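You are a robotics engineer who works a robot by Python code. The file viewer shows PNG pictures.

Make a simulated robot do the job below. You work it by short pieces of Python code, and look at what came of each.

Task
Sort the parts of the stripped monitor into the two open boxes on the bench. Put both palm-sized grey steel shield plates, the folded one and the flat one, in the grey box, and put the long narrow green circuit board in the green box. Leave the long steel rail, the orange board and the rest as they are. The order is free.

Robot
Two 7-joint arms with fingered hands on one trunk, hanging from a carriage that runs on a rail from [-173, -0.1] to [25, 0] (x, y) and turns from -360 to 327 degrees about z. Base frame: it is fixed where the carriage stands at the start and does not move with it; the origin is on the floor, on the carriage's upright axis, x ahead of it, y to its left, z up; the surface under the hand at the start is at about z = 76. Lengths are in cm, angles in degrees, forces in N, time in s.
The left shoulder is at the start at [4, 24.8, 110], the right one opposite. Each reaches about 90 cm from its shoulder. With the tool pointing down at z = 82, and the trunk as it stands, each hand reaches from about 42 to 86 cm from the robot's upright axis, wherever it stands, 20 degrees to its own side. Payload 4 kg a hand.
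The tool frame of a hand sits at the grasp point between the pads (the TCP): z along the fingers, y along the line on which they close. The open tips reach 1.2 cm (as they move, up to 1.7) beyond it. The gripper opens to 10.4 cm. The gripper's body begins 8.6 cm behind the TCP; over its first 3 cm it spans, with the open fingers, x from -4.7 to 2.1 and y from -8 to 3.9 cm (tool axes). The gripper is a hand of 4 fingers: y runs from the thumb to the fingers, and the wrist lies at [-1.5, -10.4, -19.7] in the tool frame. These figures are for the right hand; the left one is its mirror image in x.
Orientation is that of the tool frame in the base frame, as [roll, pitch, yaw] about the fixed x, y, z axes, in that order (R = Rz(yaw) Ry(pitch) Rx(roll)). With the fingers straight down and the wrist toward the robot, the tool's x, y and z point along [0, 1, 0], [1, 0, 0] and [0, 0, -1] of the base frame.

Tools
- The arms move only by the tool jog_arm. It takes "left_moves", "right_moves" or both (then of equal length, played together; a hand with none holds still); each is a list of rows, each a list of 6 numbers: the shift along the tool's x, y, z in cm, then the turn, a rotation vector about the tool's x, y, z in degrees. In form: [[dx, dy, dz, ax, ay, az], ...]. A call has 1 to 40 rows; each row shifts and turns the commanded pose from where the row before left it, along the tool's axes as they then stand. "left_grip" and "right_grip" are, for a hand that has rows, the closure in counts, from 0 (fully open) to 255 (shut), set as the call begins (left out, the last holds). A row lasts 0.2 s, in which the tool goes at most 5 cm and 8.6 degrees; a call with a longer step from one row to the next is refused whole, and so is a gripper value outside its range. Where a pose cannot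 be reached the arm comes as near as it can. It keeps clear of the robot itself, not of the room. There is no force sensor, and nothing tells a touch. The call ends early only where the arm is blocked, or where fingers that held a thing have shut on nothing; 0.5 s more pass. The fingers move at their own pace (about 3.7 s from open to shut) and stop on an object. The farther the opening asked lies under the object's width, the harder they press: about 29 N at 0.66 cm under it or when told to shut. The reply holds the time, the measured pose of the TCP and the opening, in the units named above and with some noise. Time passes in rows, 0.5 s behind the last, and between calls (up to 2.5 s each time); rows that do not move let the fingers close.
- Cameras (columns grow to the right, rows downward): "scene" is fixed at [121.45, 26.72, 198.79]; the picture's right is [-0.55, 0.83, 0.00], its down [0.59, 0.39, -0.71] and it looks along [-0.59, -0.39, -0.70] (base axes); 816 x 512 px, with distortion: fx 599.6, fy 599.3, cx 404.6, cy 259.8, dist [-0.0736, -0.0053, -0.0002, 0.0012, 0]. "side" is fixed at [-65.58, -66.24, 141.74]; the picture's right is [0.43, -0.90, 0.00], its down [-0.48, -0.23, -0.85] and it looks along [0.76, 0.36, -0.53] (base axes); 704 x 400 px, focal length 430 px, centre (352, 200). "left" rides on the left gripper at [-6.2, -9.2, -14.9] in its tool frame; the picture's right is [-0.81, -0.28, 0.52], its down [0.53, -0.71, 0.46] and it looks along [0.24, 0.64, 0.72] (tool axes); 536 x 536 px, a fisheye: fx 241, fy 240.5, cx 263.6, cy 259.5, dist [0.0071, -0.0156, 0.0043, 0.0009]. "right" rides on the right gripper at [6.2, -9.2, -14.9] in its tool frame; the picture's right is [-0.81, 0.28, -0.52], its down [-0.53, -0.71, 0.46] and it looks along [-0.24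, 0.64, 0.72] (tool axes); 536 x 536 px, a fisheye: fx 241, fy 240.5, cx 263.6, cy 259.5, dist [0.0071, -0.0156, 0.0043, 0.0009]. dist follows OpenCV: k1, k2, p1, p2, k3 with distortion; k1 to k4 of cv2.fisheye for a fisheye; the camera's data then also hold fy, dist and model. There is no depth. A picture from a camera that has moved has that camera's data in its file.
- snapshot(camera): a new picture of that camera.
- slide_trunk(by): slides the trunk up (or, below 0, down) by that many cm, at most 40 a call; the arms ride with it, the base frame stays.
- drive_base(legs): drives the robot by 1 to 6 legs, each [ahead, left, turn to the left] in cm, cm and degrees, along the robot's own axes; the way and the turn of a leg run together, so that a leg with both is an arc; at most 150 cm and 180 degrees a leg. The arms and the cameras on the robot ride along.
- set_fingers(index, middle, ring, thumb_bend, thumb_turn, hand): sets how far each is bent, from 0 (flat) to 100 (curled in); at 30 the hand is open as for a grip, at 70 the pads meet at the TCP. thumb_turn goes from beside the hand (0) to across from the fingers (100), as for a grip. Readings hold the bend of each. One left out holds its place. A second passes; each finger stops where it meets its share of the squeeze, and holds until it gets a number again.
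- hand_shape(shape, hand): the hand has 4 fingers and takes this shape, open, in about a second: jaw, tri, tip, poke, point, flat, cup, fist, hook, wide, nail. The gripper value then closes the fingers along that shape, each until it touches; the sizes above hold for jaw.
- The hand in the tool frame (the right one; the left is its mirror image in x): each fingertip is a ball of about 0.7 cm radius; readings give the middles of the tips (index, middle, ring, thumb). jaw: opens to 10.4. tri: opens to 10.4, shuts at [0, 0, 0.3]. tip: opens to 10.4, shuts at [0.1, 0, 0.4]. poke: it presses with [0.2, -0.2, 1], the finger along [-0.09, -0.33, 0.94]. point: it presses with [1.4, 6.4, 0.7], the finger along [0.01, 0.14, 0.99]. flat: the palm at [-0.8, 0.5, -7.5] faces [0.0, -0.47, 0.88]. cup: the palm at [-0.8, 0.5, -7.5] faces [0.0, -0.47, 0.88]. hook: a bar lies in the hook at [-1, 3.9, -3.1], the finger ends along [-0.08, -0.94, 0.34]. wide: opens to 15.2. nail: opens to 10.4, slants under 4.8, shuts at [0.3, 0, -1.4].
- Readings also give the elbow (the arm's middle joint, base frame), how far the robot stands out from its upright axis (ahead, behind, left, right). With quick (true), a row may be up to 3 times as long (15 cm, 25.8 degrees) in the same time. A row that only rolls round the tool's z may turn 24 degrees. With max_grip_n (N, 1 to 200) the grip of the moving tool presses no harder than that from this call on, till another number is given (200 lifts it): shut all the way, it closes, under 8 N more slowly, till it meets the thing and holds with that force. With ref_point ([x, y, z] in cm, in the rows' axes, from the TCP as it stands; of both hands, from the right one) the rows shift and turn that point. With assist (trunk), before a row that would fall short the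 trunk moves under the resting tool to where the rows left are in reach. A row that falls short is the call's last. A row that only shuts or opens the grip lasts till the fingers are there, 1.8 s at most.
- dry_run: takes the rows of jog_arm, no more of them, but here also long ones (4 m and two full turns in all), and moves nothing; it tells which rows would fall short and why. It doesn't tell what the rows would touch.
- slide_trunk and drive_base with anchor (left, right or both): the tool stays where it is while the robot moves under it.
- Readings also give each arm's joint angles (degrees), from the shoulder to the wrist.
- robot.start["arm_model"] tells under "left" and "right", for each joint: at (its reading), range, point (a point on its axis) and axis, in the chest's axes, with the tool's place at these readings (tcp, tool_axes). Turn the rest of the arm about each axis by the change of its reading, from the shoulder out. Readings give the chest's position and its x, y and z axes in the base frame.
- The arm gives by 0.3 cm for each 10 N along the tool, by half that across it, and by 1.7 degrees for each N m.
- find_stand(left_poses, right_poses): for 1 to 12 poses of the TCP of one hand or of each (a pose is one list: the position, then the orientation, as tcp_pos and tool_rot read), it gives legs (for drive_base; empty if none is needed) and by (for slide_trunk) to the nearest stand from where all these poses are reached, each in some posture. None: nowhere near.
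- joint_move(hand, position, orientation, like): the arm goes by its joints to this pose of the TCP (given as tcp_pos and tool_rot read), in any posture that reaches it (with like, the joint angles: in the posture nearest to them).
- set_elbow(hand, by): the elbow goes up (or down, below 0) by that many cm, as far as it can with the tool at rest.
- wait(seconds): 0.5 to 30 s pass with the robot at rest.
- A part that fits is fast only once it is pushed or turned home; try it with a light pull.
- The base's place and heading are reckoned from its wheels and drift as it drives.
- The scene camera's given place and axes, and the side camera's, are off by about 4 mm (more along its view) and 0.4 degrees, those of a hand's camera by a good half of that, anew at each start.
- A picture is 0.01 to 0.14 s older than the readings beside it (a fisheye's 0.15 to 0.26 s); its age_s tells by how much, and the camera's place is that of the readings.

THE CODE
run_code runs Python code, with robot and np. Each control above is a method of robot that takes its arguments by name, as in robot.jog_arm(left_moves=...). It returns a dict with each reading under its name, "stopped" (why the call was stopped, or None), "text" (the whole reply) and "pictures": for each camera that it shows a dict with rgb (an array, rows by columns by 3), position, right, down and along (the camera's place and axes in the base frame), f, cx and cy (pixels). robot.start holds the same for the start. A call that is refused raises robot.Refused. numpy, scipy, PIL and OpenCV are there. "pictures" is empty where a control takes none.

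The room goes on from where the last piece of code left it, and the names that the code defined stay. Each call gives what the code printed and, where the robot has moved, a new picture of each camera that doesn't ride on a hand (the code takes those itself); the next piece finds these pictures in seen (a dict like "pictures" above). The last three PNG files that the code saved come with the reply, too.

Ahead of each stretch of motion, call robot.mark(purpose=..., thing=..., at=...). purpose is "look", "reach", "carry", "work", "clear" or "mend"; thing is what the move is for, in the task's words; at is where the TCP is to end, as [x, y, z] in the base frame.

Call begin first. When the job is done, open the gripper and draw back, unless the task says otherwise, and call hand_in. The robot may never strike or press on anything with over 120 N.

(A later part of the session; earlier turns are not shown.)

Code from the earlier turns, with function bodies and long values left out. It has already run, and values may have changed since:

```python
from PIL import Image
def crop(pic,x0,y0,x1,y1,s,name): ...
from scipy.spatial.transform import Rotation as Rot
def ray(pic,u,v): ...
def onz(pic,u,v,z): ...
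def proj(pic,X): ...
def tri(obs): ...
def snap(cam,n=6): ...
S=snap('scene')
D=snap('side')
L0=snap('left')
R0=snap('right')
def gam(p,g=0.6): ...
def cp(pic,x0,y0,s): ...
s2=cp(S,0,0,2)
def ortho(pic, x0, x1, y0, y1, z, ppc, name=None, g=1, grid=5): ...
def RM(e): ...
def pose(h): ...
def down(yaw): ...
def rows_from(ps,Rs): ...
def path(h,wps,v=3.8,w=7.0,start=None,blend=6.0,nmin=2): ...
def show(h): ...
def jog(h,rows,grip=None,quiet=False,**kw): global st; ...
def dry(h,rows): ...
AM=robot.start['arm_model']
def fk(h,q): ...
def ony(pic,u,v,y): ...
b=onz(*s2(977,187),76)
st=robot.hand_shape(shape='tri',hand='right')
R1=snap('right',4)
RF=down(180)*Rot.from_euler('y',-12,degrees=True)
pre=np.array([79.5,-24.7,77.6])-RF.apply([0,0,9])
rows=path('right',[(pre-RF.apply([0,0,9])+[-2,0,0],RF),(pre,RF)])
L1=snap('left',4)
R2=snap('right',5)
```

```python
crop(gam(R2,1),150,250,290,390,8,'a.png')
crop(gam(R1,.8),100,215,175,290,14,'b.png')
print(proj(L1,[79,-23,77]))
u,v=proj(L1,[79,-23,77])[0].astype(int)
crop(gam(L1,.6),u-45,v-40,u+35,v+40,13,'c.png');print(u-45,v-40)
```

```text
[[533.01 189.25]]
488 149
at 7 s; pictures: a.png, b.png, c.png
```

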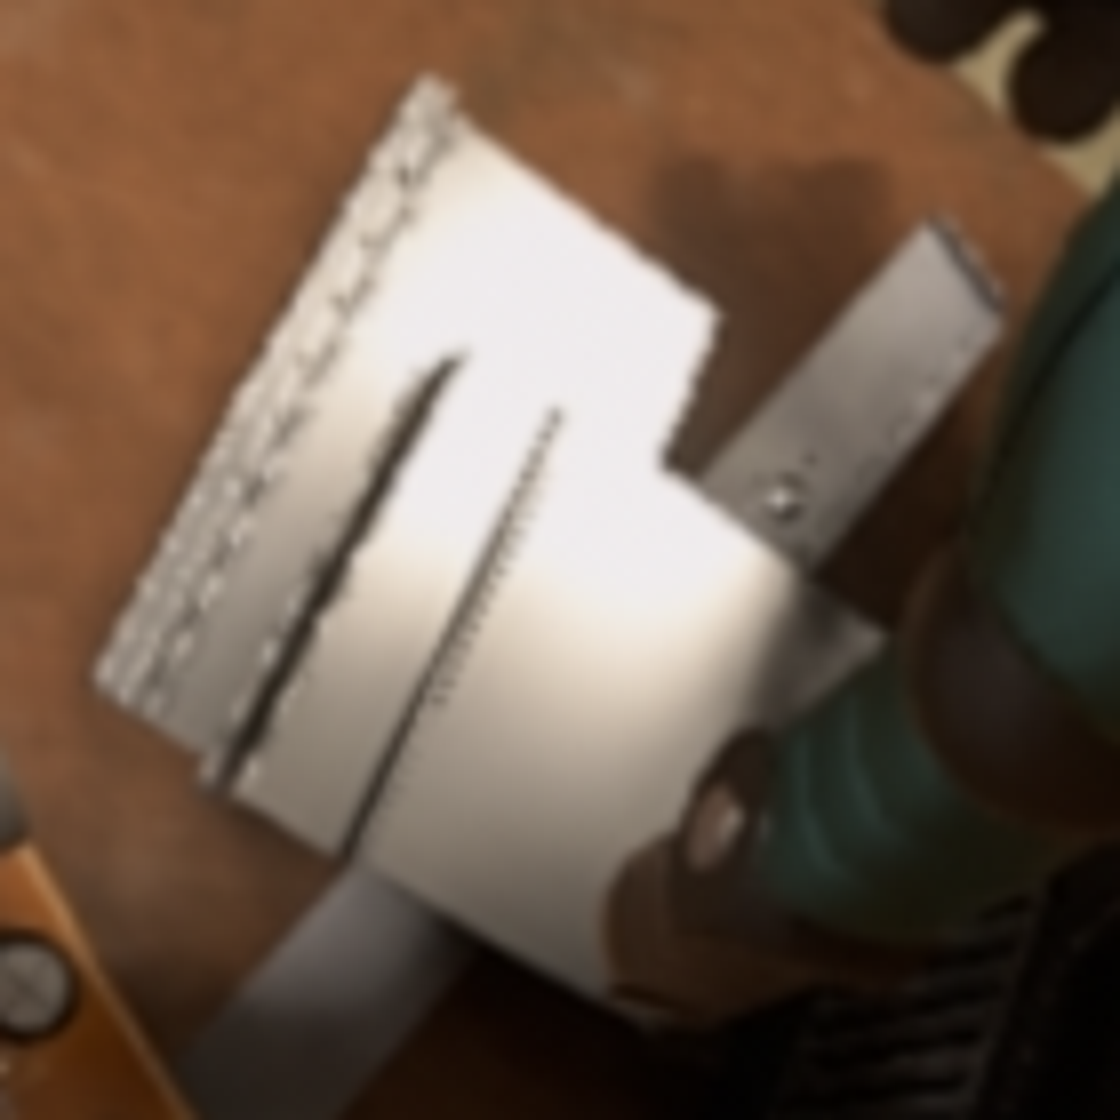

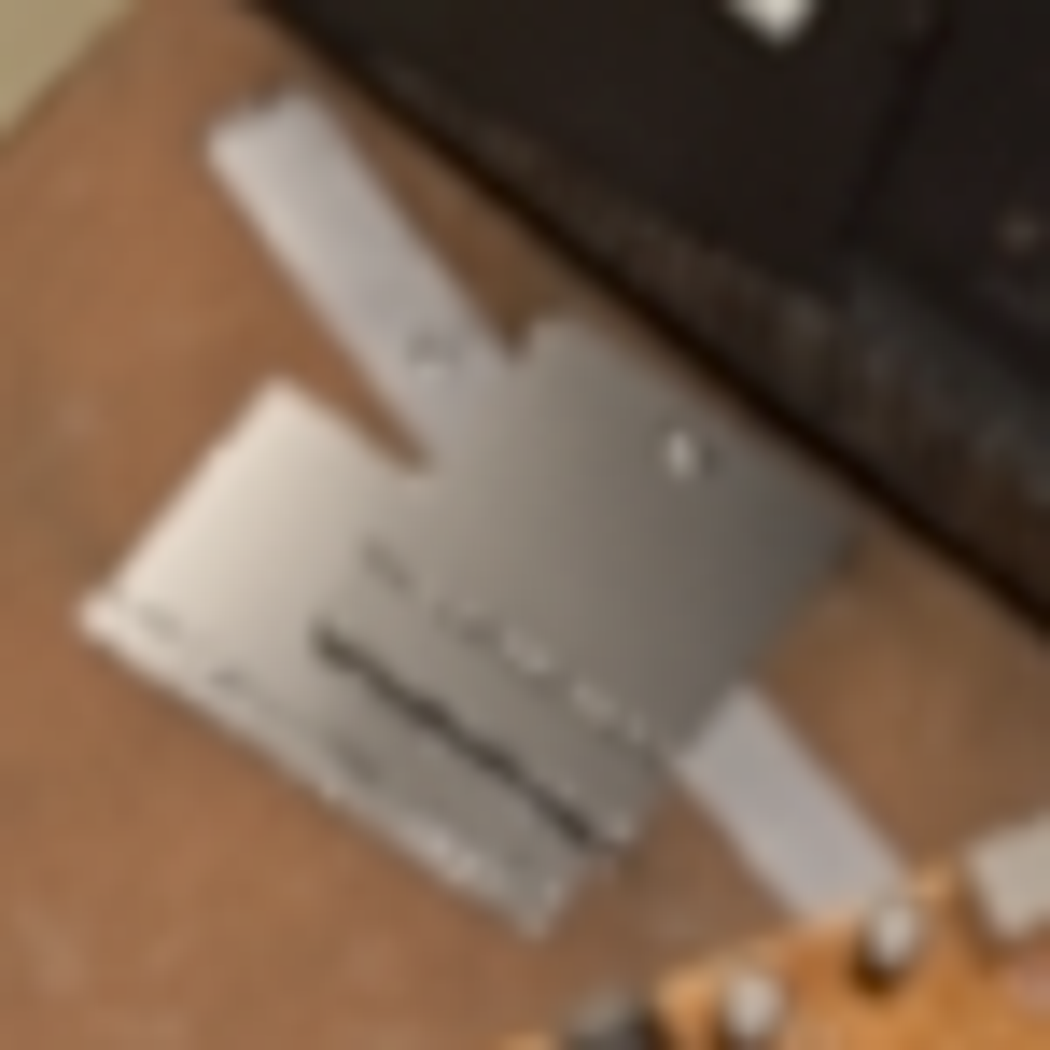

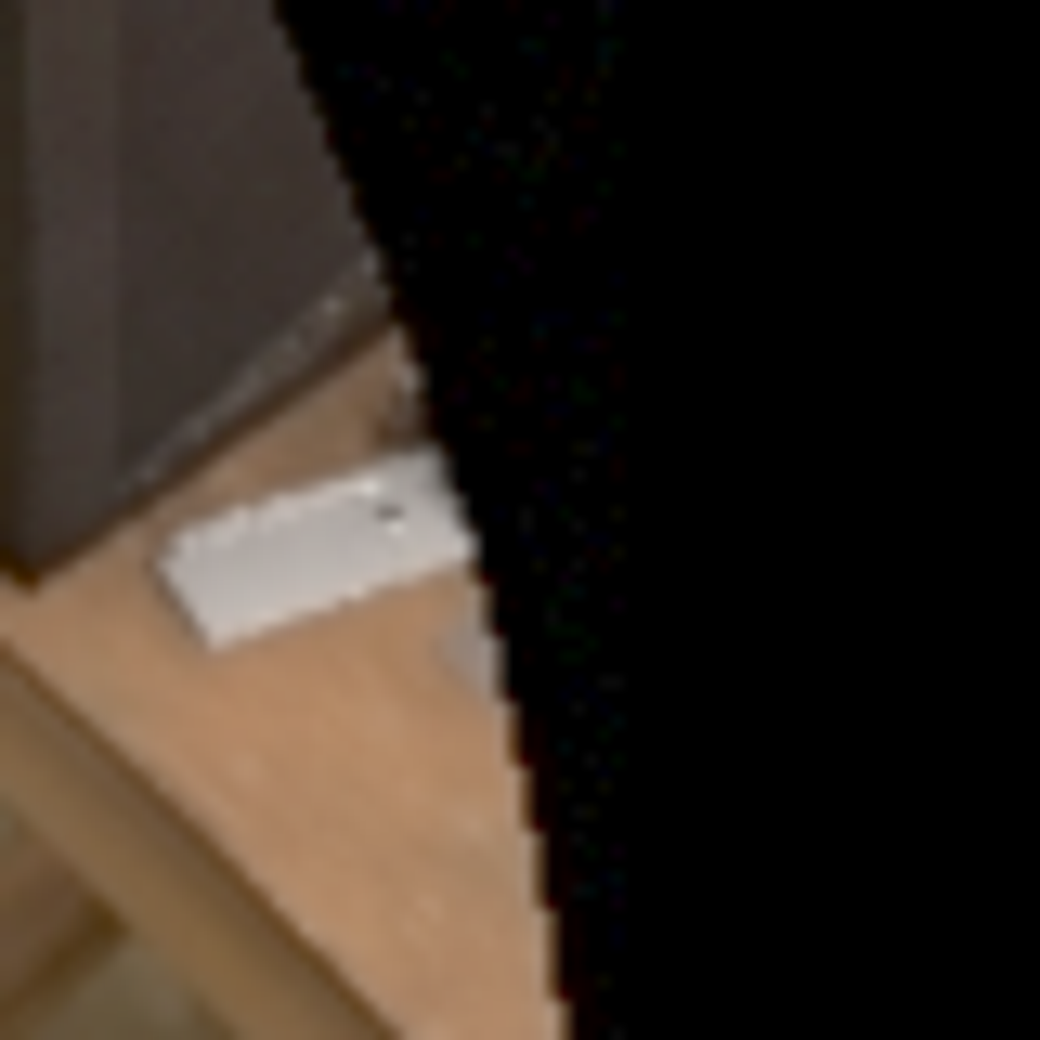

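```python
from scipy.optimize import least_squares
PICS={'S':(S,'scene'),'D':(D,'side'),'L0':(L0,'left'),'L1':(L1,'left'),'R0':(R0,'right'),'R1':(R1,'right'),'R2':(R2,'right')}
def cq(n,x0,y0,s): return lambda u,v:(n,x0+u/s-0.5,y0+v/s-0.5)
l=cq('L0',420,105,11);r=cq('R0',140,160,11);s=cq('S',280,415,11);a=cq('R2',150,250,8);b=cq('R1',100,215,14);c=cq('L1',488,149,13)
a2=cq('R2',0,0,2);b4=cq('R1',80,120,4);s6=cq('S',220,340,6);s5=cq('S',310,240,5);d4=cq('D',290,100,4);r55=cq('R0',150,80,5.5);rr=cq('R0',0,0,2);l7=cq('L0',385,30,7)
OBS={
'flat_f':[l(645,636),r(135,500),s(830,378),a(428,70),b(72,615)],
'flat_e':[l(832,485),r(450,712),s(425,120),a(93,682),b(540,942)],
'flat_g':[l(470,515),r(252,378),s(642,628),a(722,315),b(277,375),c(440,650)],
'rail1':[l(283,525),r(200,245),s(718,875),a(930,215),b(205,140),c(215,652)],
'rail2':[s(630,938),a(1005,310),b(305,85),c(155,562)],
'railhole':[s(487,665),a(783,500),b(435,350),c(390,515),l(443,440)],
'top_nr':[l(740,368),s(303,215),a(352,862),b(660,765)],
'top_nl':[l(605,447),a(560,408),b(365,548)],
'top_fl':[l(440,340),b(555,310),r(465,345)],
'top_fr':[l(580,255),b(865,530),r(655,480)],
'step_r':[l(778,405),s(345,162),a(232,795),b(608,845)],
'yellow':[s6(480,258),d4(620,189),a2(126,800),b4(337,801),r55(289,951)],
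'plug1':[s6(745,395),a2(215,555),b4(149,732),r(248,863),l(1026,655)],
'plug2':[s6(727,425),a2(240,571),b4(159,711),r(277,823),l(980,625)],
'label':[l7(482,508),r55(257,472),b4(292,356)],
'panel1':[s5(510,888),d4(300,183),a2(307,316),rr(217,444)],
'panel2':[s5(33,628),d4(607,238),rr(386,553)],
'panel3':[s5(490,110),d4(447,520),rr(241,864)],
'bulge':[l7(580,590),r55(272,600),b4(322,455),a2(572,727)],
'screw':[r55(346,568),b4(372,445),a2(625,787)],
'screw2':[r55(391,497),b4(404,384),a2(741,791)],
'screw3':[r55(511,590),b4(514,474),a2(692,989)],
}
def corr(pic,d):
    M=np.stack([pic['right'],pic['down'],pic['along']],1); U,_,Vt=np.linalg.svd(M);M=U@Vt
    p=dict(pic);p['position']=pic['position']+M@d[:3];M=M@Rot.from_rotvec(np.radians(d[3:])).as_matrix()
    p['right'],p['down'],p['along']=M.T;return p
def BA():
    cams=['scene','side','left','right'];names=list(OBS);pn=list(PICS)
    X0=np.array([tri([(PICS[n][0],u,v) for n,u,v in OBS[k]])[0] for k in names])
    def unpack(x):
        C=dict(zip(cams,x[:24].reshape(4,6)));E=dict(zip(pn,x[24:24+6*len(pn)].reshape(-1,6)));X=dict(zip(names,x[24+6*len(pn):].reshape(-1,3)))
        return C,E,X,{n:corr(PICS[n][0],C[PICS[n][1]]+E[n]) for n in pn}
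    def f(x):
        C,E,X,Q=unpack(x);o=[]
        for k in names:
            for n,u,v in OBS[k]: o+=list((proj(Q[n],X[k])[0]-[u,v])/0.6)
        for k in cams: o+=list(C[k]/(0.35 if k in('scene','side') else 0.2))
        for n in pn: o+=list(E[n]/(0.001 if PICS[n][1] in('scene','side') else 0.08))
        return np.array(o)
    r_=least_squares(f,np.r_[np.zeros(24+6*len(pn)),X0.ravel()],loss='soft_l1')
    C,E,X,Q=unpack(r_.x)
    for k in cams: print(k,C[k])
    for k in names: print(k,X[k],[round(float(np.linalg.norm(proj(Q[n],X[k])[0]-[u,v])),1) for n,u,v in OBS[k]])
    return C,X,Q
CC,XX,Q=BA()
```

```text
scene [ 0.04 -0.02  0.24 -0.05 -0.12 -0.27]
side [ 0.01 -0.01 -0.01 -0.01  0.    0.15]
left [-0.14 -0.13  0.08  0.11 -0.16 -0.08]
right [ 0.01  0.13 -0.03 -0.22  0.06 -0.17]
flat_f [ 74.27 -17.56  76.58] [0.5, 0.3, 0.3, 0.1, 0.2]
flat_e [ 74.35 -27.94  76.47] [0.7, 0.2, 0.6, 0.3, 0.4]
flat_g [ 80.48 -17.56  76.34] [0.9, 0.7, 0.4, 0.2, 0.2, 0.6]
rail1 [ 83.58 -13.16  76.36] [0.6, 0.1, 0.8, 0.4, 0.4, 0.3]
rail2 [ 85.69 -13.82  76.5 ] [0.0, 0.2, 1.0, 0.4]
railhole [ 82.85 -19.64  76.3 ] [0.3, 0.3, 0.2, 0.6, 0.4]
top_nr [ 77.99 -28.39  77.63] [0.3, 1.0, 0.7, 1.2]
top_nl [ 77.98 -21.51  77.9 ] [1.2, 0.3, 0.1]
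top_fl [ 84.16 -21.56  78.06] [0.1, 0.5, 0.9]
top_fr [ 84.01 -28.67  77.94] [0.1, 0.3, 0.4]
step_r [ 76.34 -28.4   77.34] [1.0, 0.2, 0.2, 1.3]
yellow [ 68.88 -37.99  78.67] [0.3, 0.2, 0.3, 0.2, 1.1]
plug1 [ 66.88 -26.41  76.58] [0.2, 0.1, 0.2, 0.4, 0.1]
plug2 [ 68.32 -26.24  76.54] [0.2, 0.1, 0.1, 0.1, 0.2]
label [ 86.31 -22.17  88.21] [0.0, 0.3, 0.2]
panel1 [ 61.2  -11.41  77.34] [0.6, 0.3, 0.4, 0.7]
panel2 [ 61.91 -38.81  77.11] [0.3, 0.7, 0.5]
panel3 [ 19.59 -39.97  77.08] [0.3, 0.1, 0.2]
bulge [ 84.34 -26.29  83.61] [0.2, 1.9, 2.1, 0.2]
screw [ 85.25 -29.01  86.79] [0.4, 0.2, 0.1]
screw2 [ 86.24 -29.07  91.74] [0.2, 0.3, 0.1]
screw3 [ 85.12 -36.91  91.91] [0.0, 0.1, 0.0]
at 7 s; pictures: none, as the robot has not moved
```

```python
RF=down(178.5)*Rot.from_euler('y',-11,degrees=True)
robot.mark(purpose='reach',thing='folded steel shield plate',at=[79.9,-25.0,77.65])
jog('right',path('right',[([79.9,-25.0,77.65],RF)],v=2.5))
R3=snap('right',4)
crop(gam(R3,.8),100,200,340,440,4.5,'a.png')
def tips(h):
    p,R=pose(h);return p+R.apply(np.array(st[h+'_fingertips']))
print(tips('right'))
```

```text
t 8.6 stopped: None base [22.16, -0.16, 0.1] chest [21.76, -0.06, 110.03]
  right tcp_pos [79.68, -25.07, 78.42]
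  right tool_rot [-179.5, 11.4, 178.9]
  right gripper_width 9.1
  right shape tri
  right bend [35.0, 35.0, 95.0, 35.0, 98.0]
  right fingertips [[0.81, 5.16, 0.37], [-0.86, 5.31, 0.43], [-2.47, -0.75, -5.57], [0.03, -5.32, 0.31]]
  right joint angles [-66.3, 137.1, 33.9, 85.6, 163.6, -37.5, -102.2]
  right elbow [49.49, -45.75, 117.75]
[[ 79.07 -19.9   77.85]
 [ 80.72 -19.78  78.12]
 [ 80.99 -25.8   84.37]
 [ 79.6  -30.39  78.16]]
at 9 s; pictures: scene, side, a.png
```

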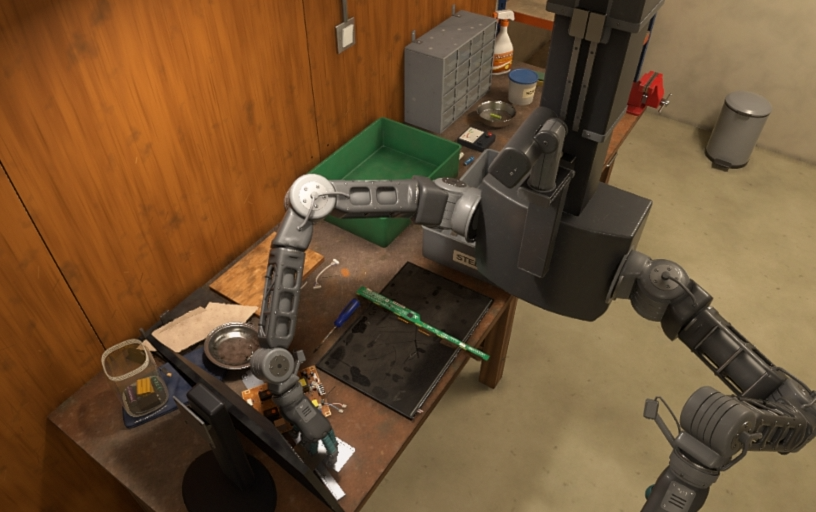

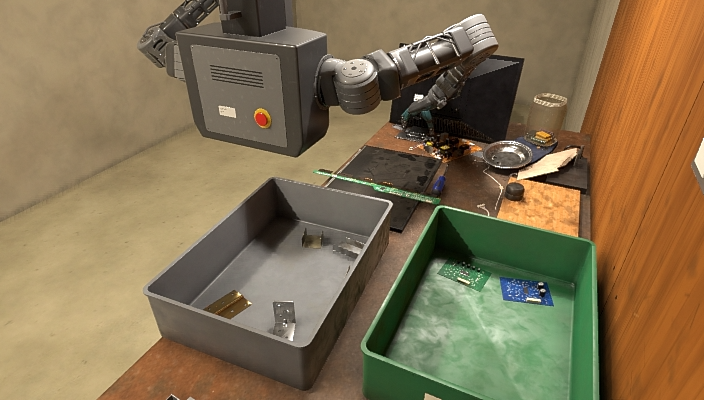

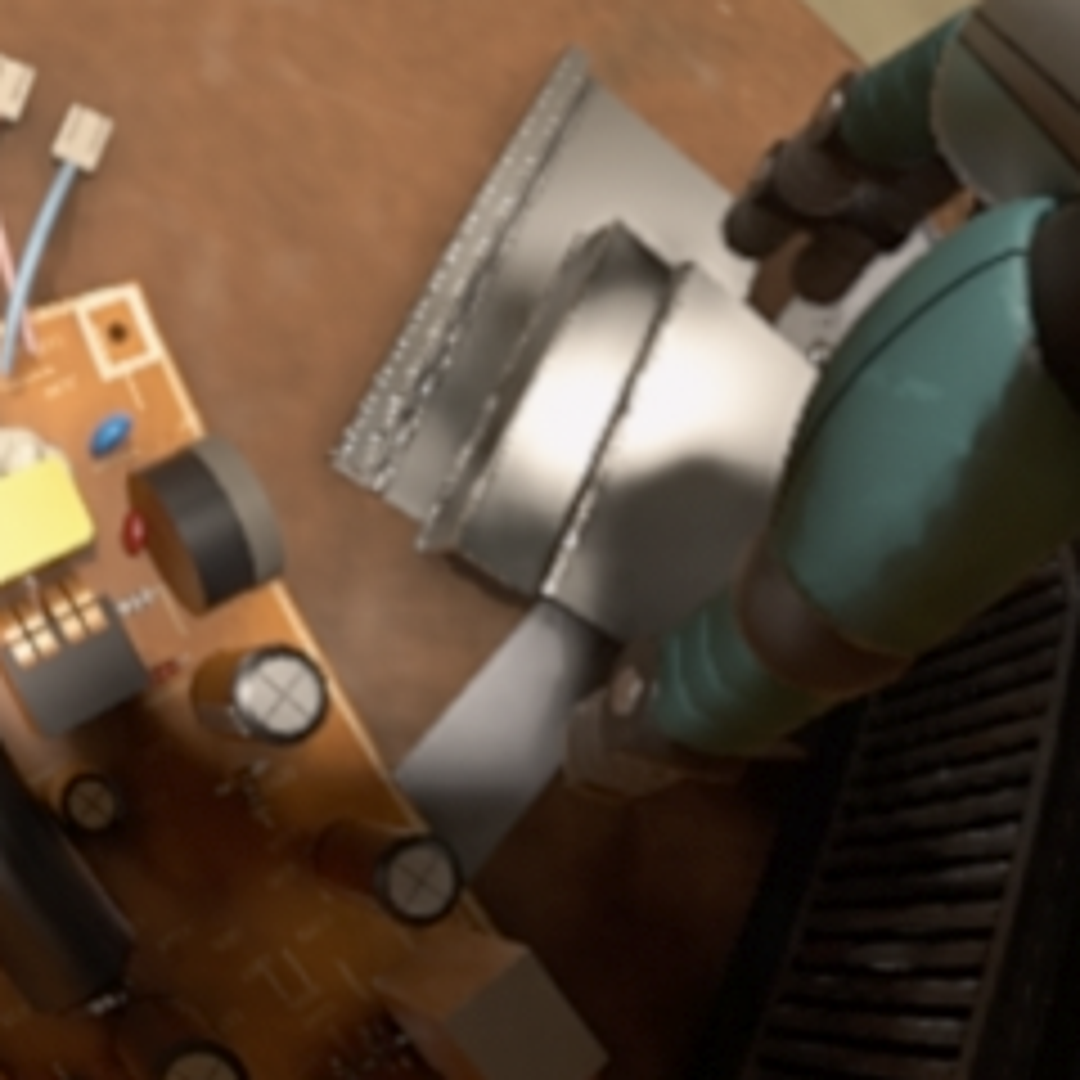

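```python
print(st['text'])
def ik(h,p,R,q0,ez=None,chest=None,head=0):
    c=np.array(chest if chest is not None else st['chest position']);Rc=Rot.from_euler('z',head,degrees=True)
    pl=Rc.inv().apply(np.array(p)-c);Rl=(Rc.inv()*R).as_matrix();rg=np.array(AM[h]['range'])
    def f(q):
        t,M,pts=fk(h,q);o=list(t-pl)+list(Rot.from_matrix(M@Rl.T).as_rotvec()*30)
        if ez is not None:o.append(.3*(pts[3][2]+c[2]-ez))
        return np.r_[o,(q-q0)*1e-4]
    r_=least_squares(f,np.clip(q0,rg[:,0]+.1,rg[:,1]-.1),bounds=(rg[:,0],rg[:,1]))
    pts=Rc.apply(fk(h,r_.x)[2])+c
    return r_.x,round(float(np.linalg.norm(r_.fun[:6])),2),pts[3],pts[5]
q=np.array(st['right_joint angles'])
for ez in(117,115,113,111,109,106,103):
    o=ik('right',[79.9,-25,77.65],RF,q,ez);q=o[0];print(ez,*o)
dry('right',path('right',[([79.9,-25.0,77.65],RF)],v=2.5))
```

```text
clock: 8.6
left_tcp_pos: [75.41, 37.41, 108.74]
left_tool_rot: [-180.0, 0.0, 90.0]
left_gripper_width: 10.34
left_shape: jaw
left_bend: [30.0, 30.0, 30.0, 30.0, 97.0]
left_fingertips: [[-0.6, 5.85, 0.25], [1.13, 5.9, 0.41], [2.77, 6.02, -0.02], [0.04, -5.91, 0.25]]
left_joint angles: [74.4, 67.2, -40.9, 105.9, 72.4, -93.7, 29.8]
left_elbow: [40.44, 54.11, 108.44]
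right_tcp_pos: [79.68, -25.07, 78.42]
right_tool_rot: [-179.5, 11.4, 178.9]
right_gripper_width: 9.1
right_shape: tri
right_bend: [35.0, 35.0, 95.0, 35.0, 98.0]
right_fingertips: [[0.81, 5.16, 0.37], [-0.86, 5.31, 0.43], [-2.47, -0.75, -5.57], [0.03, -5.32, 0.31]]
right_joint angles: [-66.3, 137.1, 33.9, 85.6, 163.6, -37.5, -102.2]
right_elbow: [49.49, -45.75, 117.75]
right hand out of reach, approached as far as the arm can: row 6 (row 6: joint 1, 5 at its end (1 is at the shoulder); short by 0.9 cm and 0.0 degrees)
right joints allow a turn about the tool's z of: [60.0, 0.0]
trunk travel left (down, up): [-38.2, 38.1]
robot x, y, heading: [22.16, -0.16, 0.1]
stands out: [61.5, 9.4, 61.8, 53.7]
chest position: [21.76, -0.06, 110.03]
chest axes: [[1.0, 0.0, 0.0], [0.0, 1.0, 0.0], [0.0, 0.0, 1.0]]
117 [ -66.    137.33   32.97   86.67  164.    -35.91 -102.  ] 0.75 [ 49.65 -45.64 117.83] [ 76.76 -35.14  97.84]
115 [ -66.    137.21   32.99   86.74  164.    -35.88 -102.08] 0.75 [ 49.61 -45.69 117.82] [ 76.72 -35.19  97.83]
113 [ -66.    137.09   33.02   86.81  164.    -35.86 -102.15] 0.76 [ 49.56 -45.75 117.8 ] [ 76.68 -35.24  97.81]
111 [ -66.    136.96   33.04   86.88  164.    -35.83 -102.23] 0.77 [ 49.52 -45.8  117.78] [ 76.63 -35.29  97.8 ]
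109 [ -66.    136.84   33.06   86.95  164.    -35.8  -102.31] 0.79 [ 49.48 -45.85 117.76] [ 76.59 -35.34  97.78]
106 [ -66.    136.65   33.1    87.06  164.    -35.76 -102.43] 0.82 [ 49.42 -45.94 117.74] [ 76.53 -35.42  97.76]
103 [ -66.    136.45   33.13   87.17  164.    -35.72 -102.56] 0.86 [ 49.35 -46.02 117.71] [ 76.47 -35.49  97.74]
2 right hand would fall short: row 2 (row 2: joint 1, 5 at its end (1 is at the shoulder); short by 0.6 cm and 1.0 degrees; another posture of the arm reaches the last pose; with assist the robot looks for a place from which the rows are in reach)
right fingertips at the last pose, as now bent (base frame): [[79.2, -19.8, 77.2], [80.9, -19.9, 77.5], [81.2, -25.8, 83.7], [79.7, -30.3, 77.4]]
at 9 s; pictures: scene, side
```

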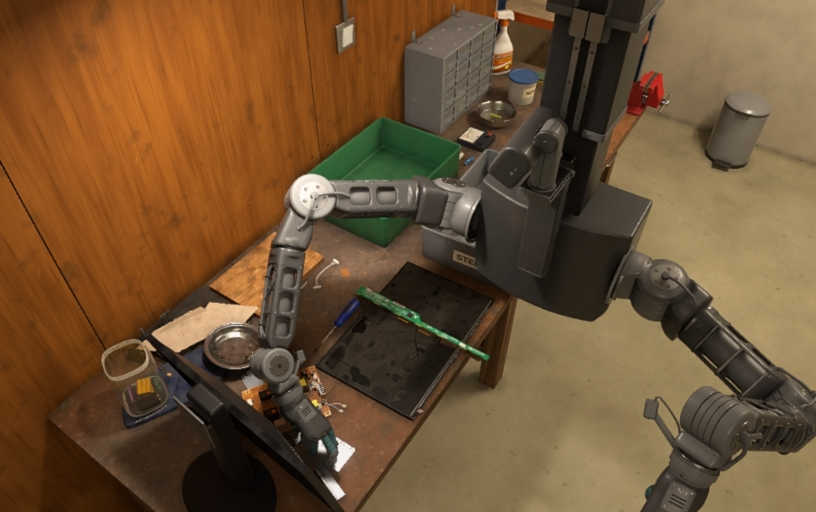

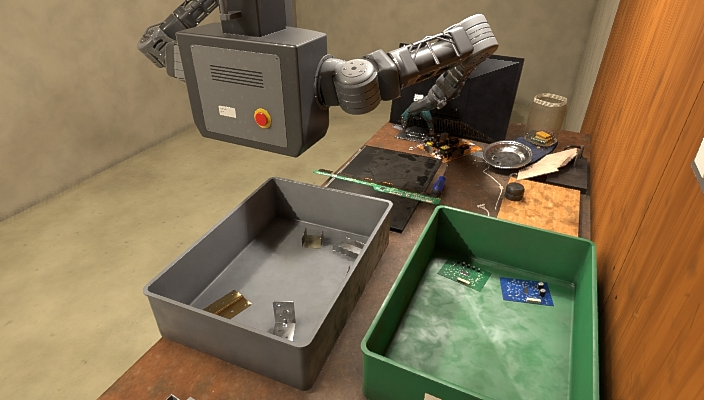

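```python
def show(h):
    print('t',st['clock'],'stopped:',st['stopped'],'base',st['robot x, y, heading'],'chest',st['chest position'])
    for k in('tcp_pos','tool_rot','gripper_width','shape','bend','fingertips','joint angles','elbow'): print(' ',h,k,st[h+'_'+k])
    for k in st:
        if k not in robot.start: print('  !',k,st[k])
st=robot.slide_trunk(by=-0.8);show('right');print(tips('right'))
if abs(st['right_tcp_pos'][2]-77.65)<0.25:
    jog('right',[[0]*6],grip=255,max_grip_n=10);print(tips('right'))
R4=snap('right',4)
crop(gam(R4,.8),100,200,340,440,4.5,'a.png')
```

```text
t 9.4 stopped: None base [22.16, -0.16, 0.1] chest [21.62, 0.0, 109.38]
  right tcp_pos [79.84, -25.12, 77.71]
  right tool_rot [-179.5, 11.4, 178.9]
  right gripper_width 9.1
  right shape tri
  right bend [35.0, 35.0, 95.0, 35.0, 98.0]
  right fingertips [[0.81, 5.16, 0.37], [-0.86, 5.31, 0.43], [-2.47, -0.75, -5.57], [0.03, -5.32, 0.31]]
  right joint angles [-66.5, 137.1, 34.0, 85.5, 163.6, -37.5, -102.2]
  right elbow [49.51, -45.75, 116.93]
[[ 79.23 -19.95  77.14]
 [ 80.88 -19.83  77.41]
 [ 81.15 -25.85  83.66]
 [ 79.76 -30.44  77.45]]
t 11.3 stopped: None base [22.16, -0.16, 0.1] chest [21.6, 0.0, 109.38]
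  right tcp_pos [79.81, -25.13, 77.66]
  right tool_rot [-179.5, 11.4, 178.9]
  right gripper_width 4.63
  right shape tri
  right bend [55.0, 56.0, 99.0, 51.0, 100.0]
  right fingertips [[0.87, 2.68, 0.27], [-0.92, 2.65, 0.23], [-2.5, -0.71, -6.12], [-0.05, -3.22, 0.33]]
  right joint angles [-66.6, 137.1, 34.0, 85.5, 163.6, -37.4, -102.2]
  right elbow [49.51, -45.75, 116.93]
  ! right joints allow a turn about the tool's z of [60.0, 0.0]
[[ 79.07 -22.44  77.2 ]
 [ 80.81 -22.5   77.59]
 [ 81.04 -25.81  84.16]
 [ 79.86 -28.35  77.37]]
at 11 s; pictures: scene, side, a.png
```

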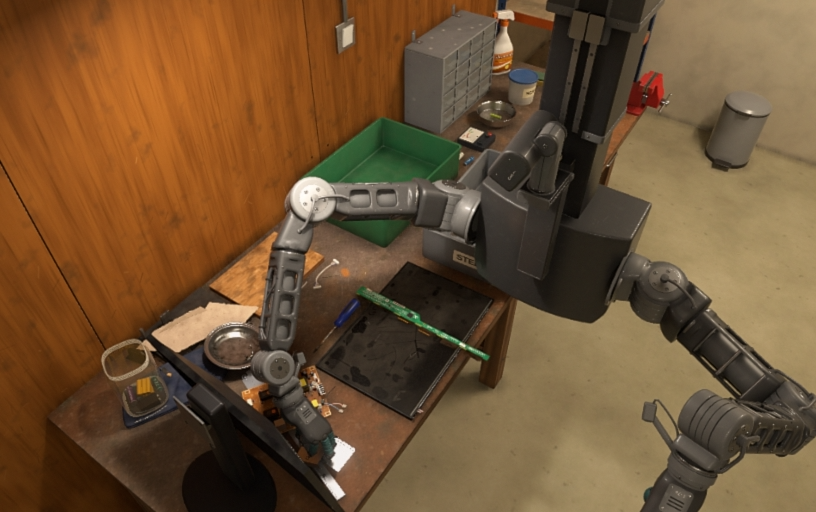

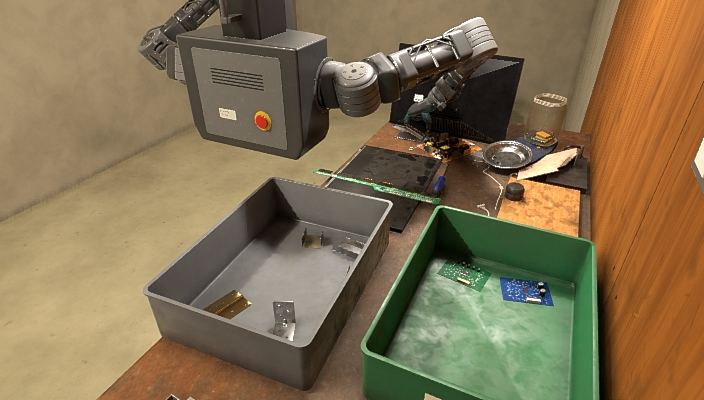

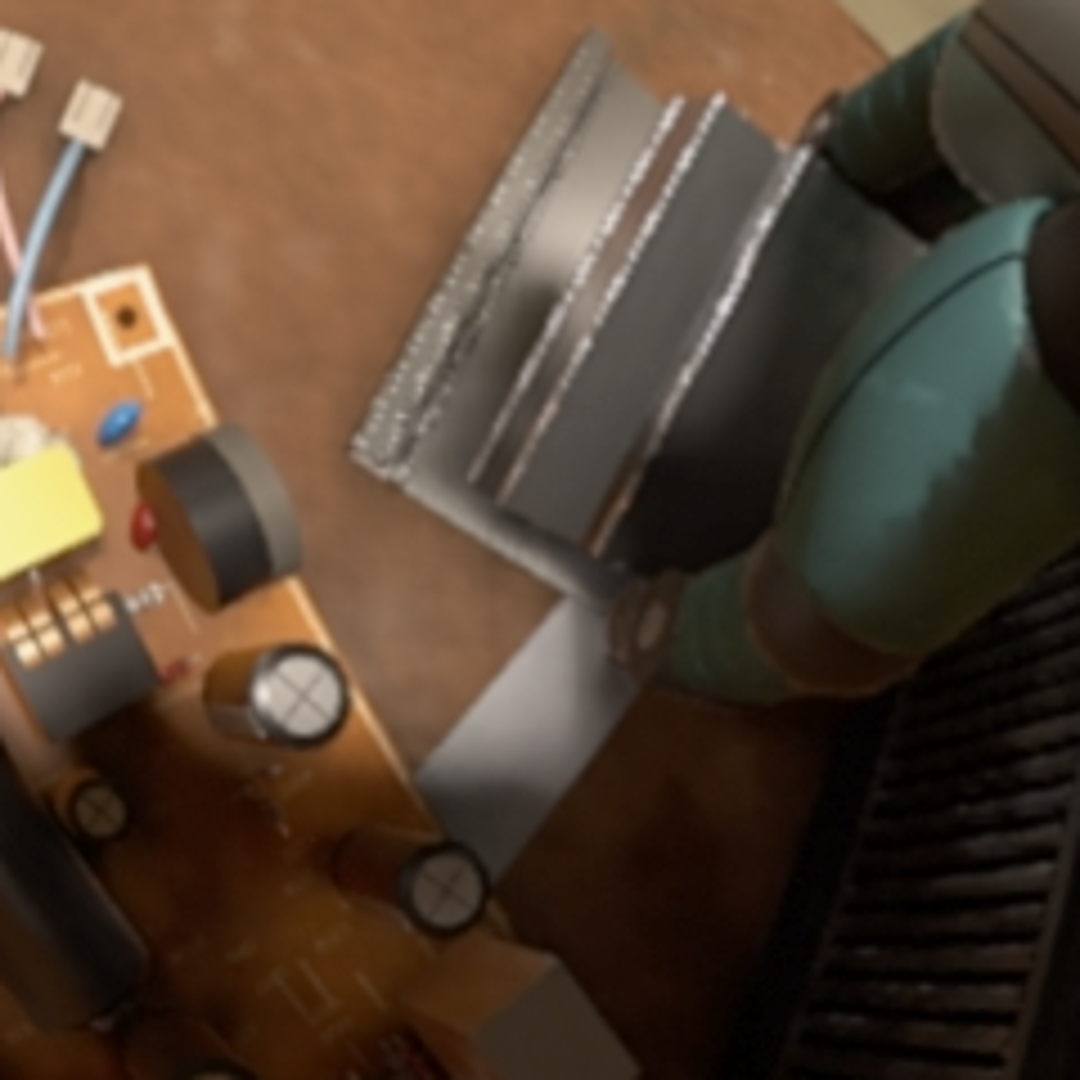

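```python
R4=snap('right',4);S4=snap('scene',4);D4=snap('side',4)
crop(gam(R4,.5),170,200,340,380,6,'a.png')
crop(gam(S4,.7),270,395,370,505,9,'b.png')
crop(gam(D4,.6),380,100,460,155,13,'c.png')
```

```text
at 11 s; pictures: a.png, b.png, c.png
```

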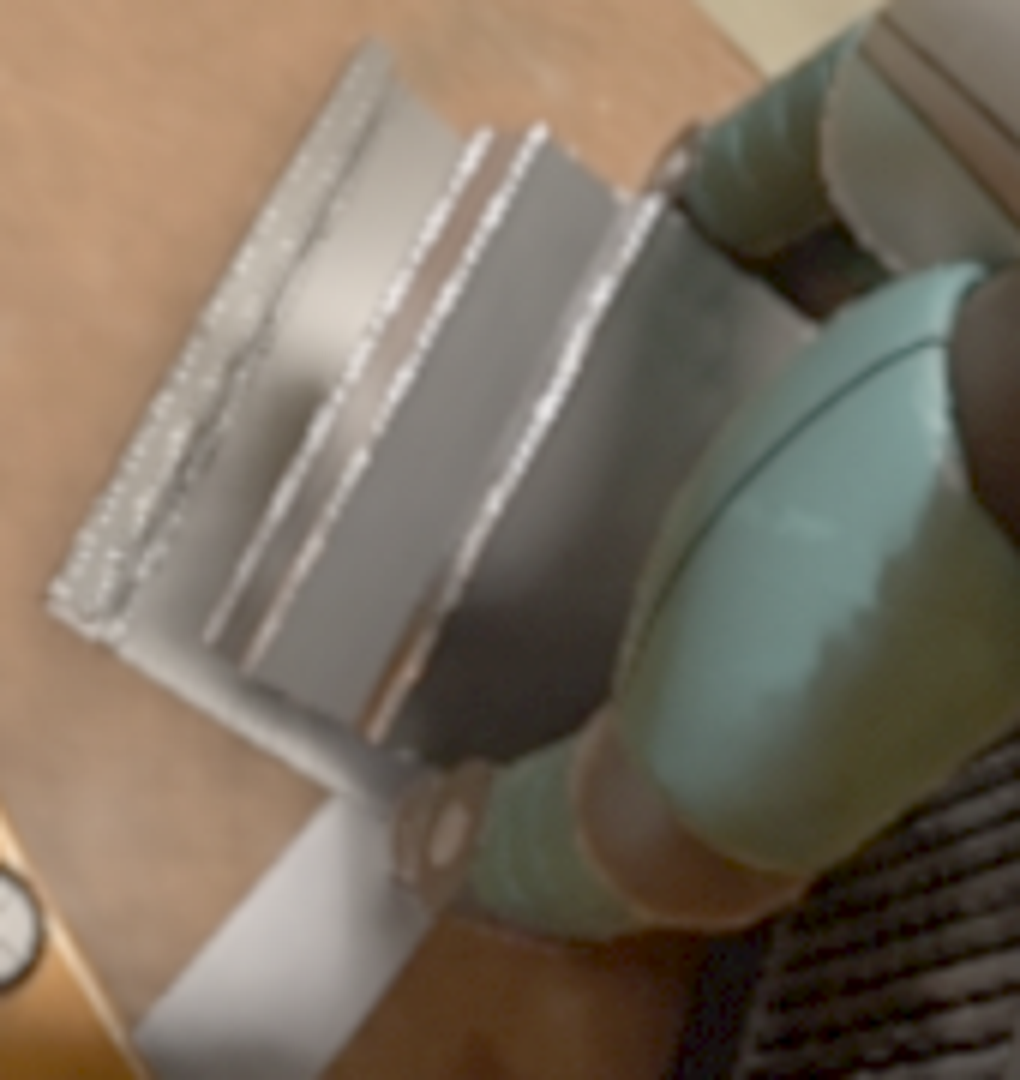

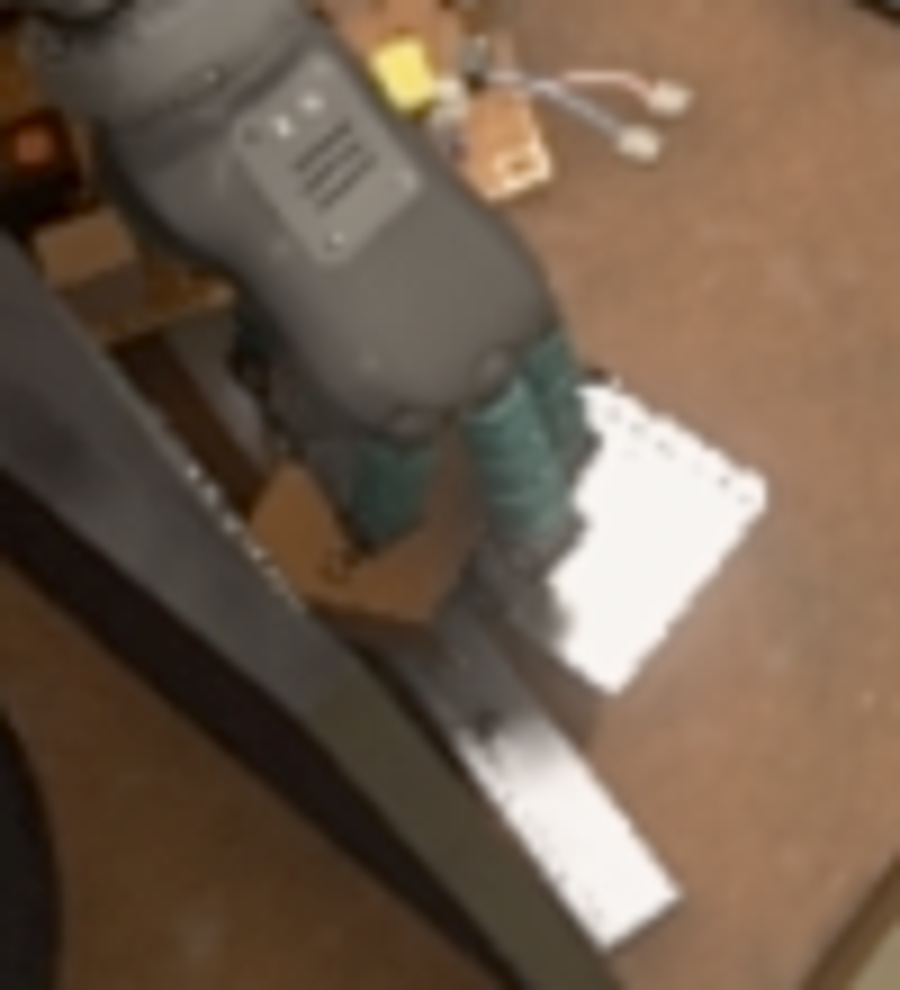

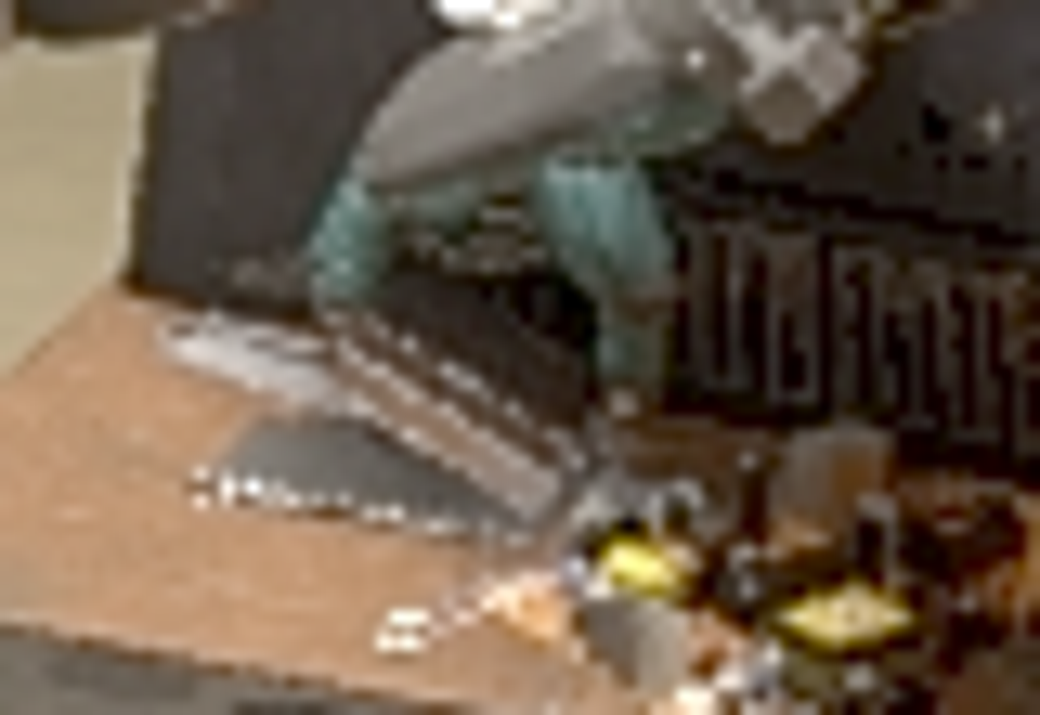

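```python
robot.mark(purpose='carry',thing='folded steel shield plate',at=[-6,-18,79])
p,R=pose('right')
rows=path('right',[(p+[-0.5,0,1.5],None),(p+[-4,0,4.5],None)],v=1.3,blend=1)
o=dry('right',rows)
jog('right',rows)
R5=snap('right',4);D5=snap('side',3)
crop(gam(R5,.6),130,200,340,410,5,'a.png');crop(gam(D5,.6),380,90,460,155,13,'c.png')
for yaw,xr in((180,38),(150,38),(120,40),(90,44)):
    print(yaw,xr);dry('right',path('right',[([21.7+xr,-19,96],down(yaw)),([21.7+xr,-19,78],None)]))
```

```text
7 every row is in reach
right fingertips at the last pose, as now bent (base frame): [[75.0, -22.4, 81.7], [76.7, -22.5, 82.2], [77.0, -25.8, 88.7], [75.8, -28.3, 81.9]]
t 12.4 stopped: stopped in row 4 (right hand): the held thing left the tool; the commanded pose is now the measured one base [22.16, -0.16, 0.1] chest [21.78, 0.01, 109.16]
  right tcp_pos [78.19, -25.17, 80.05]
  right tool_rot [-179.5, 11.4, 178.8]
  right gripper_width 1.1
  right shape tri
  right bend [67.0, 67.0, 95.0, 65.0, 100.0]
  right fingertips [[0.96, 1.15, 0.42], [-0.9, 1.18, 0.35], [-2.48, -0.68, -5.59], [0.02, -1.52, 0.28]]
  right joint angles [-63.3, 132.4, 36.3, 90.9, 155.2, -38.2, -94.9]
  right elbow [47.66, -47.29, 117.52]
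  ! right joints allow a turn about the tool's z of [60.0, -40.0]
  ! stopped in row 4 (right hand) the held thing left the tool; the commanded pose is now the measured one
180 38
14 every row is in reach
right fingertips at the last pose, as now bent (base frame): [[58.8, -18.2, 77.6], [60.6, -18.1, 77.6], [62.2, -19.7, 83.6], [59.7, -20.2, 77.7]]
150 38
14 every row is in reach
right fingertips at the last pose, as now bent (base frame): [[59.3, -17.8, 77.6], [61.0, -18.7, 77.6], [61.5, -20.8, 83.6], [59.1, -20.0, 77.7]]
120 40
16 every row is in reach
right fingertips at the last pose, as now bent (base frame): [[62.0, -17.8, 77.6], [63.0, -19.3, 77.6], [62.4, -21.5, 83.6], [60.7, -19.6, 77.7]]
90 44
20 every row is in reach
right fingertips at the last pose, as now bent (base frame): [[66.6, -18.1, 77.6], [66.7, -19.9, 77.6], [65.1, -21.5, 83.6], [64.6, -19.0, 77.7]]
at 13 s; pictures: scene, side, a.png, c.png
```

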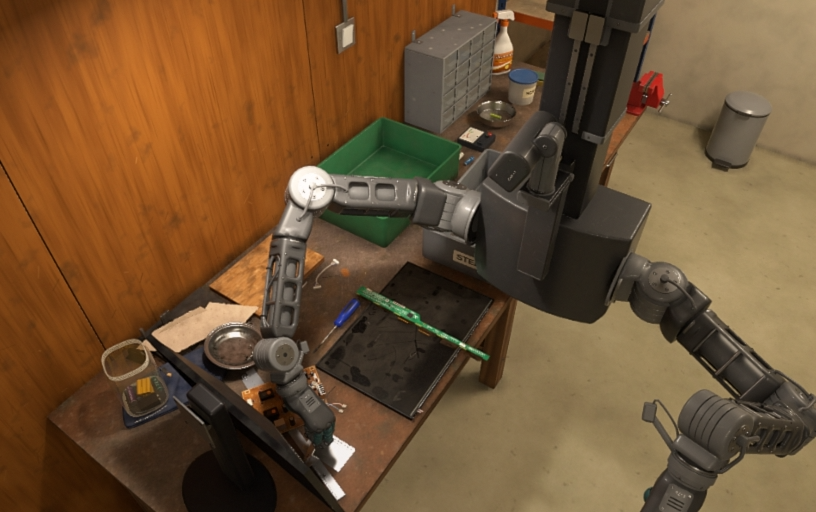

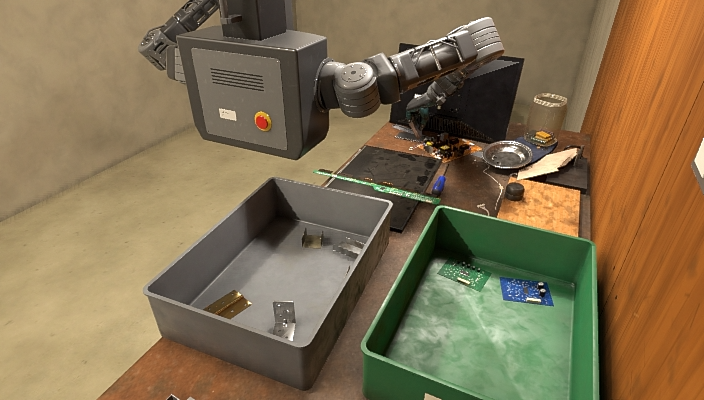

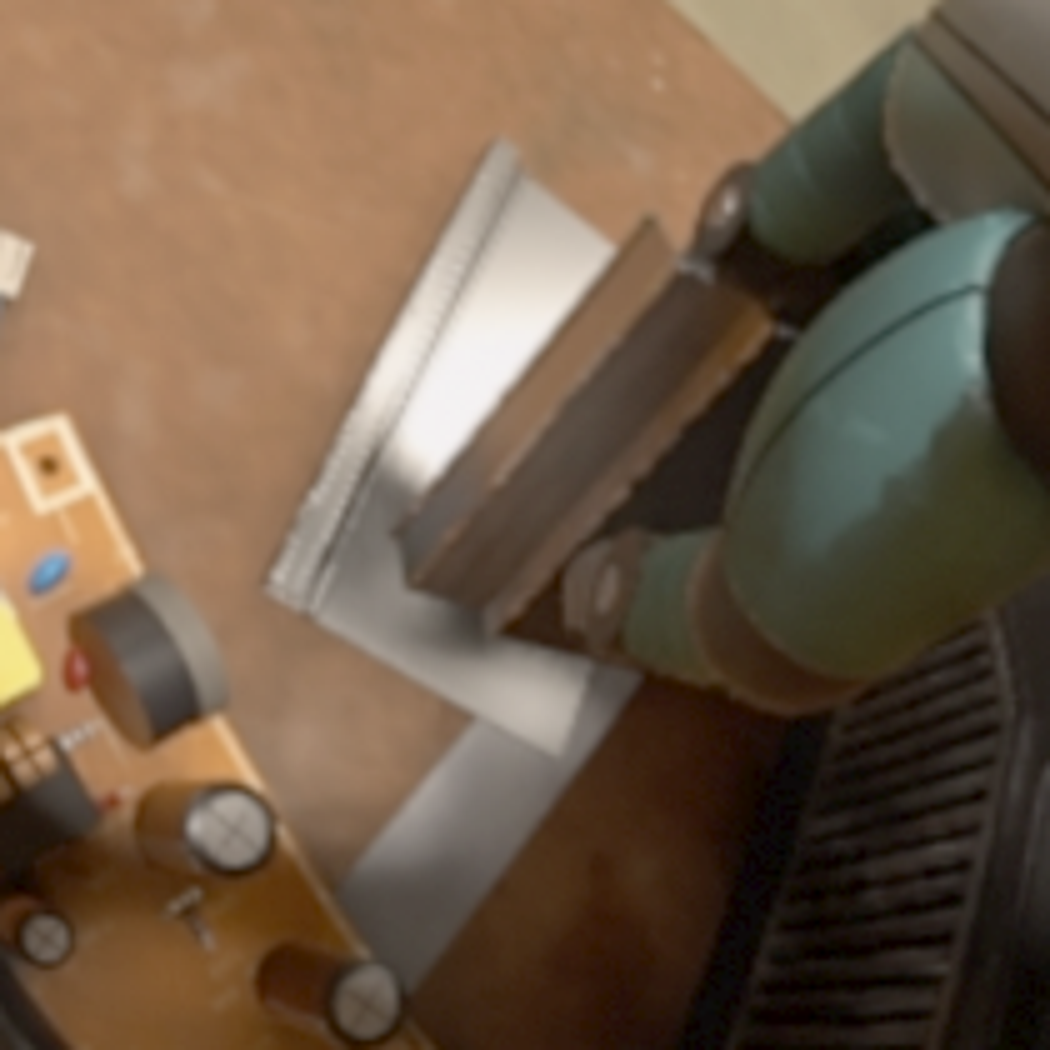

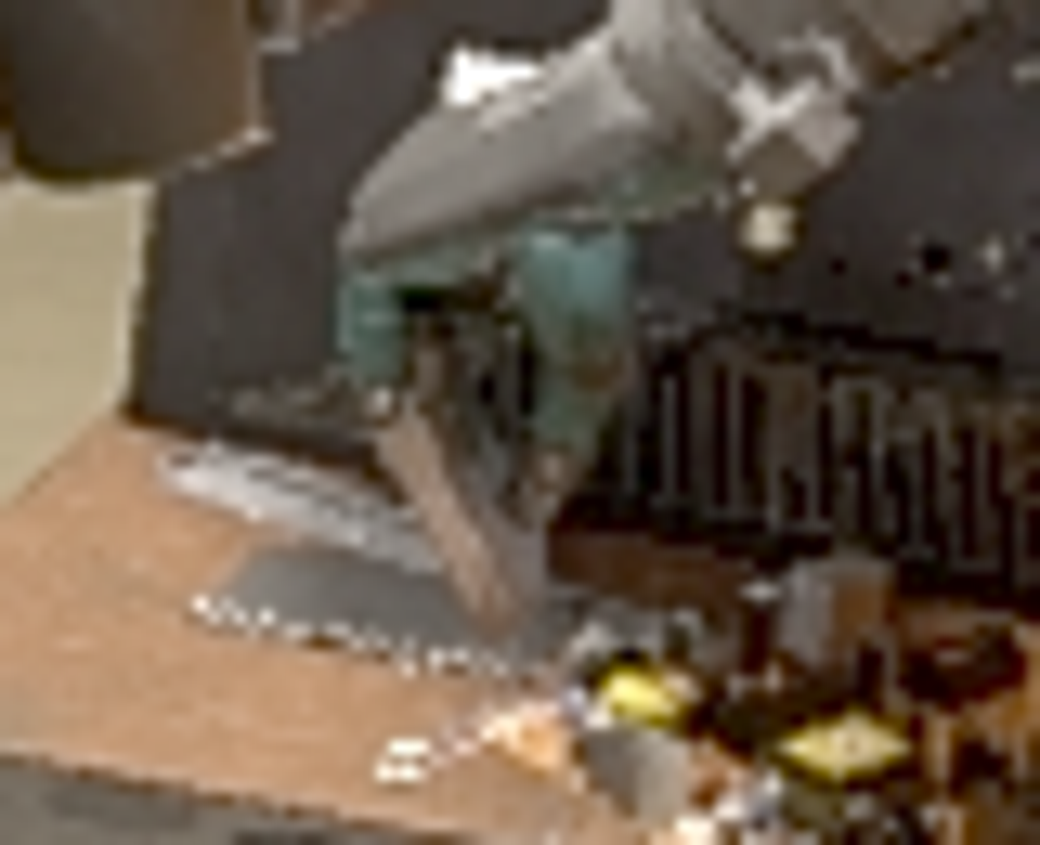

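```python
jog('right',[[0]*6],grip=255,max_grip_n=14)
R5=snap('right',3)
crop(gam(R5,.6),130,200,340,410,4,'a.png')
p,R=pose('right')
if st['right_gripper_width']>0.2:
    jog('right',path('right',[(p+[-3.5,0,3.5],None)],v=1.5))
R6=snap('right',4);D6=snap('side',3)
crop(gam(R6,.6),130,200,340,410,5,'b.png');crop(gam(D6,.6),380,80,460,155,13,'c.png')
```

```text
t 13.3 stopped: None base [22.16, -0.16, 0.1] chest [21.73, 0.09, 109.2]
  right tcp_pos [78.24, -25.14, 80.01]
  right tool_rot [-179.5, 11.4, 178.9]
  right gripper_width 0.14
  right shape tri
  right bend [70.0, 71.0, 98.0, 69.0, 100.0]
  right fingertips [[0.84, 0.62, 0.4], [-0.88, 0.51, 0.3], [-2.45, -0.7, -5.9], [0.03, -0.76, 0.21]]
  right joint angles [-63.3, 132.5, 36.2, 90.8, 155.4, -38.2, -95.1]
  right elbow [47.45, -47.49, 117.04]
  ! right joints allow a turn about the tool's z of [60.0, -40.0]
at 13 s; pictures: scene, side, a.png, b.png, c.png
```

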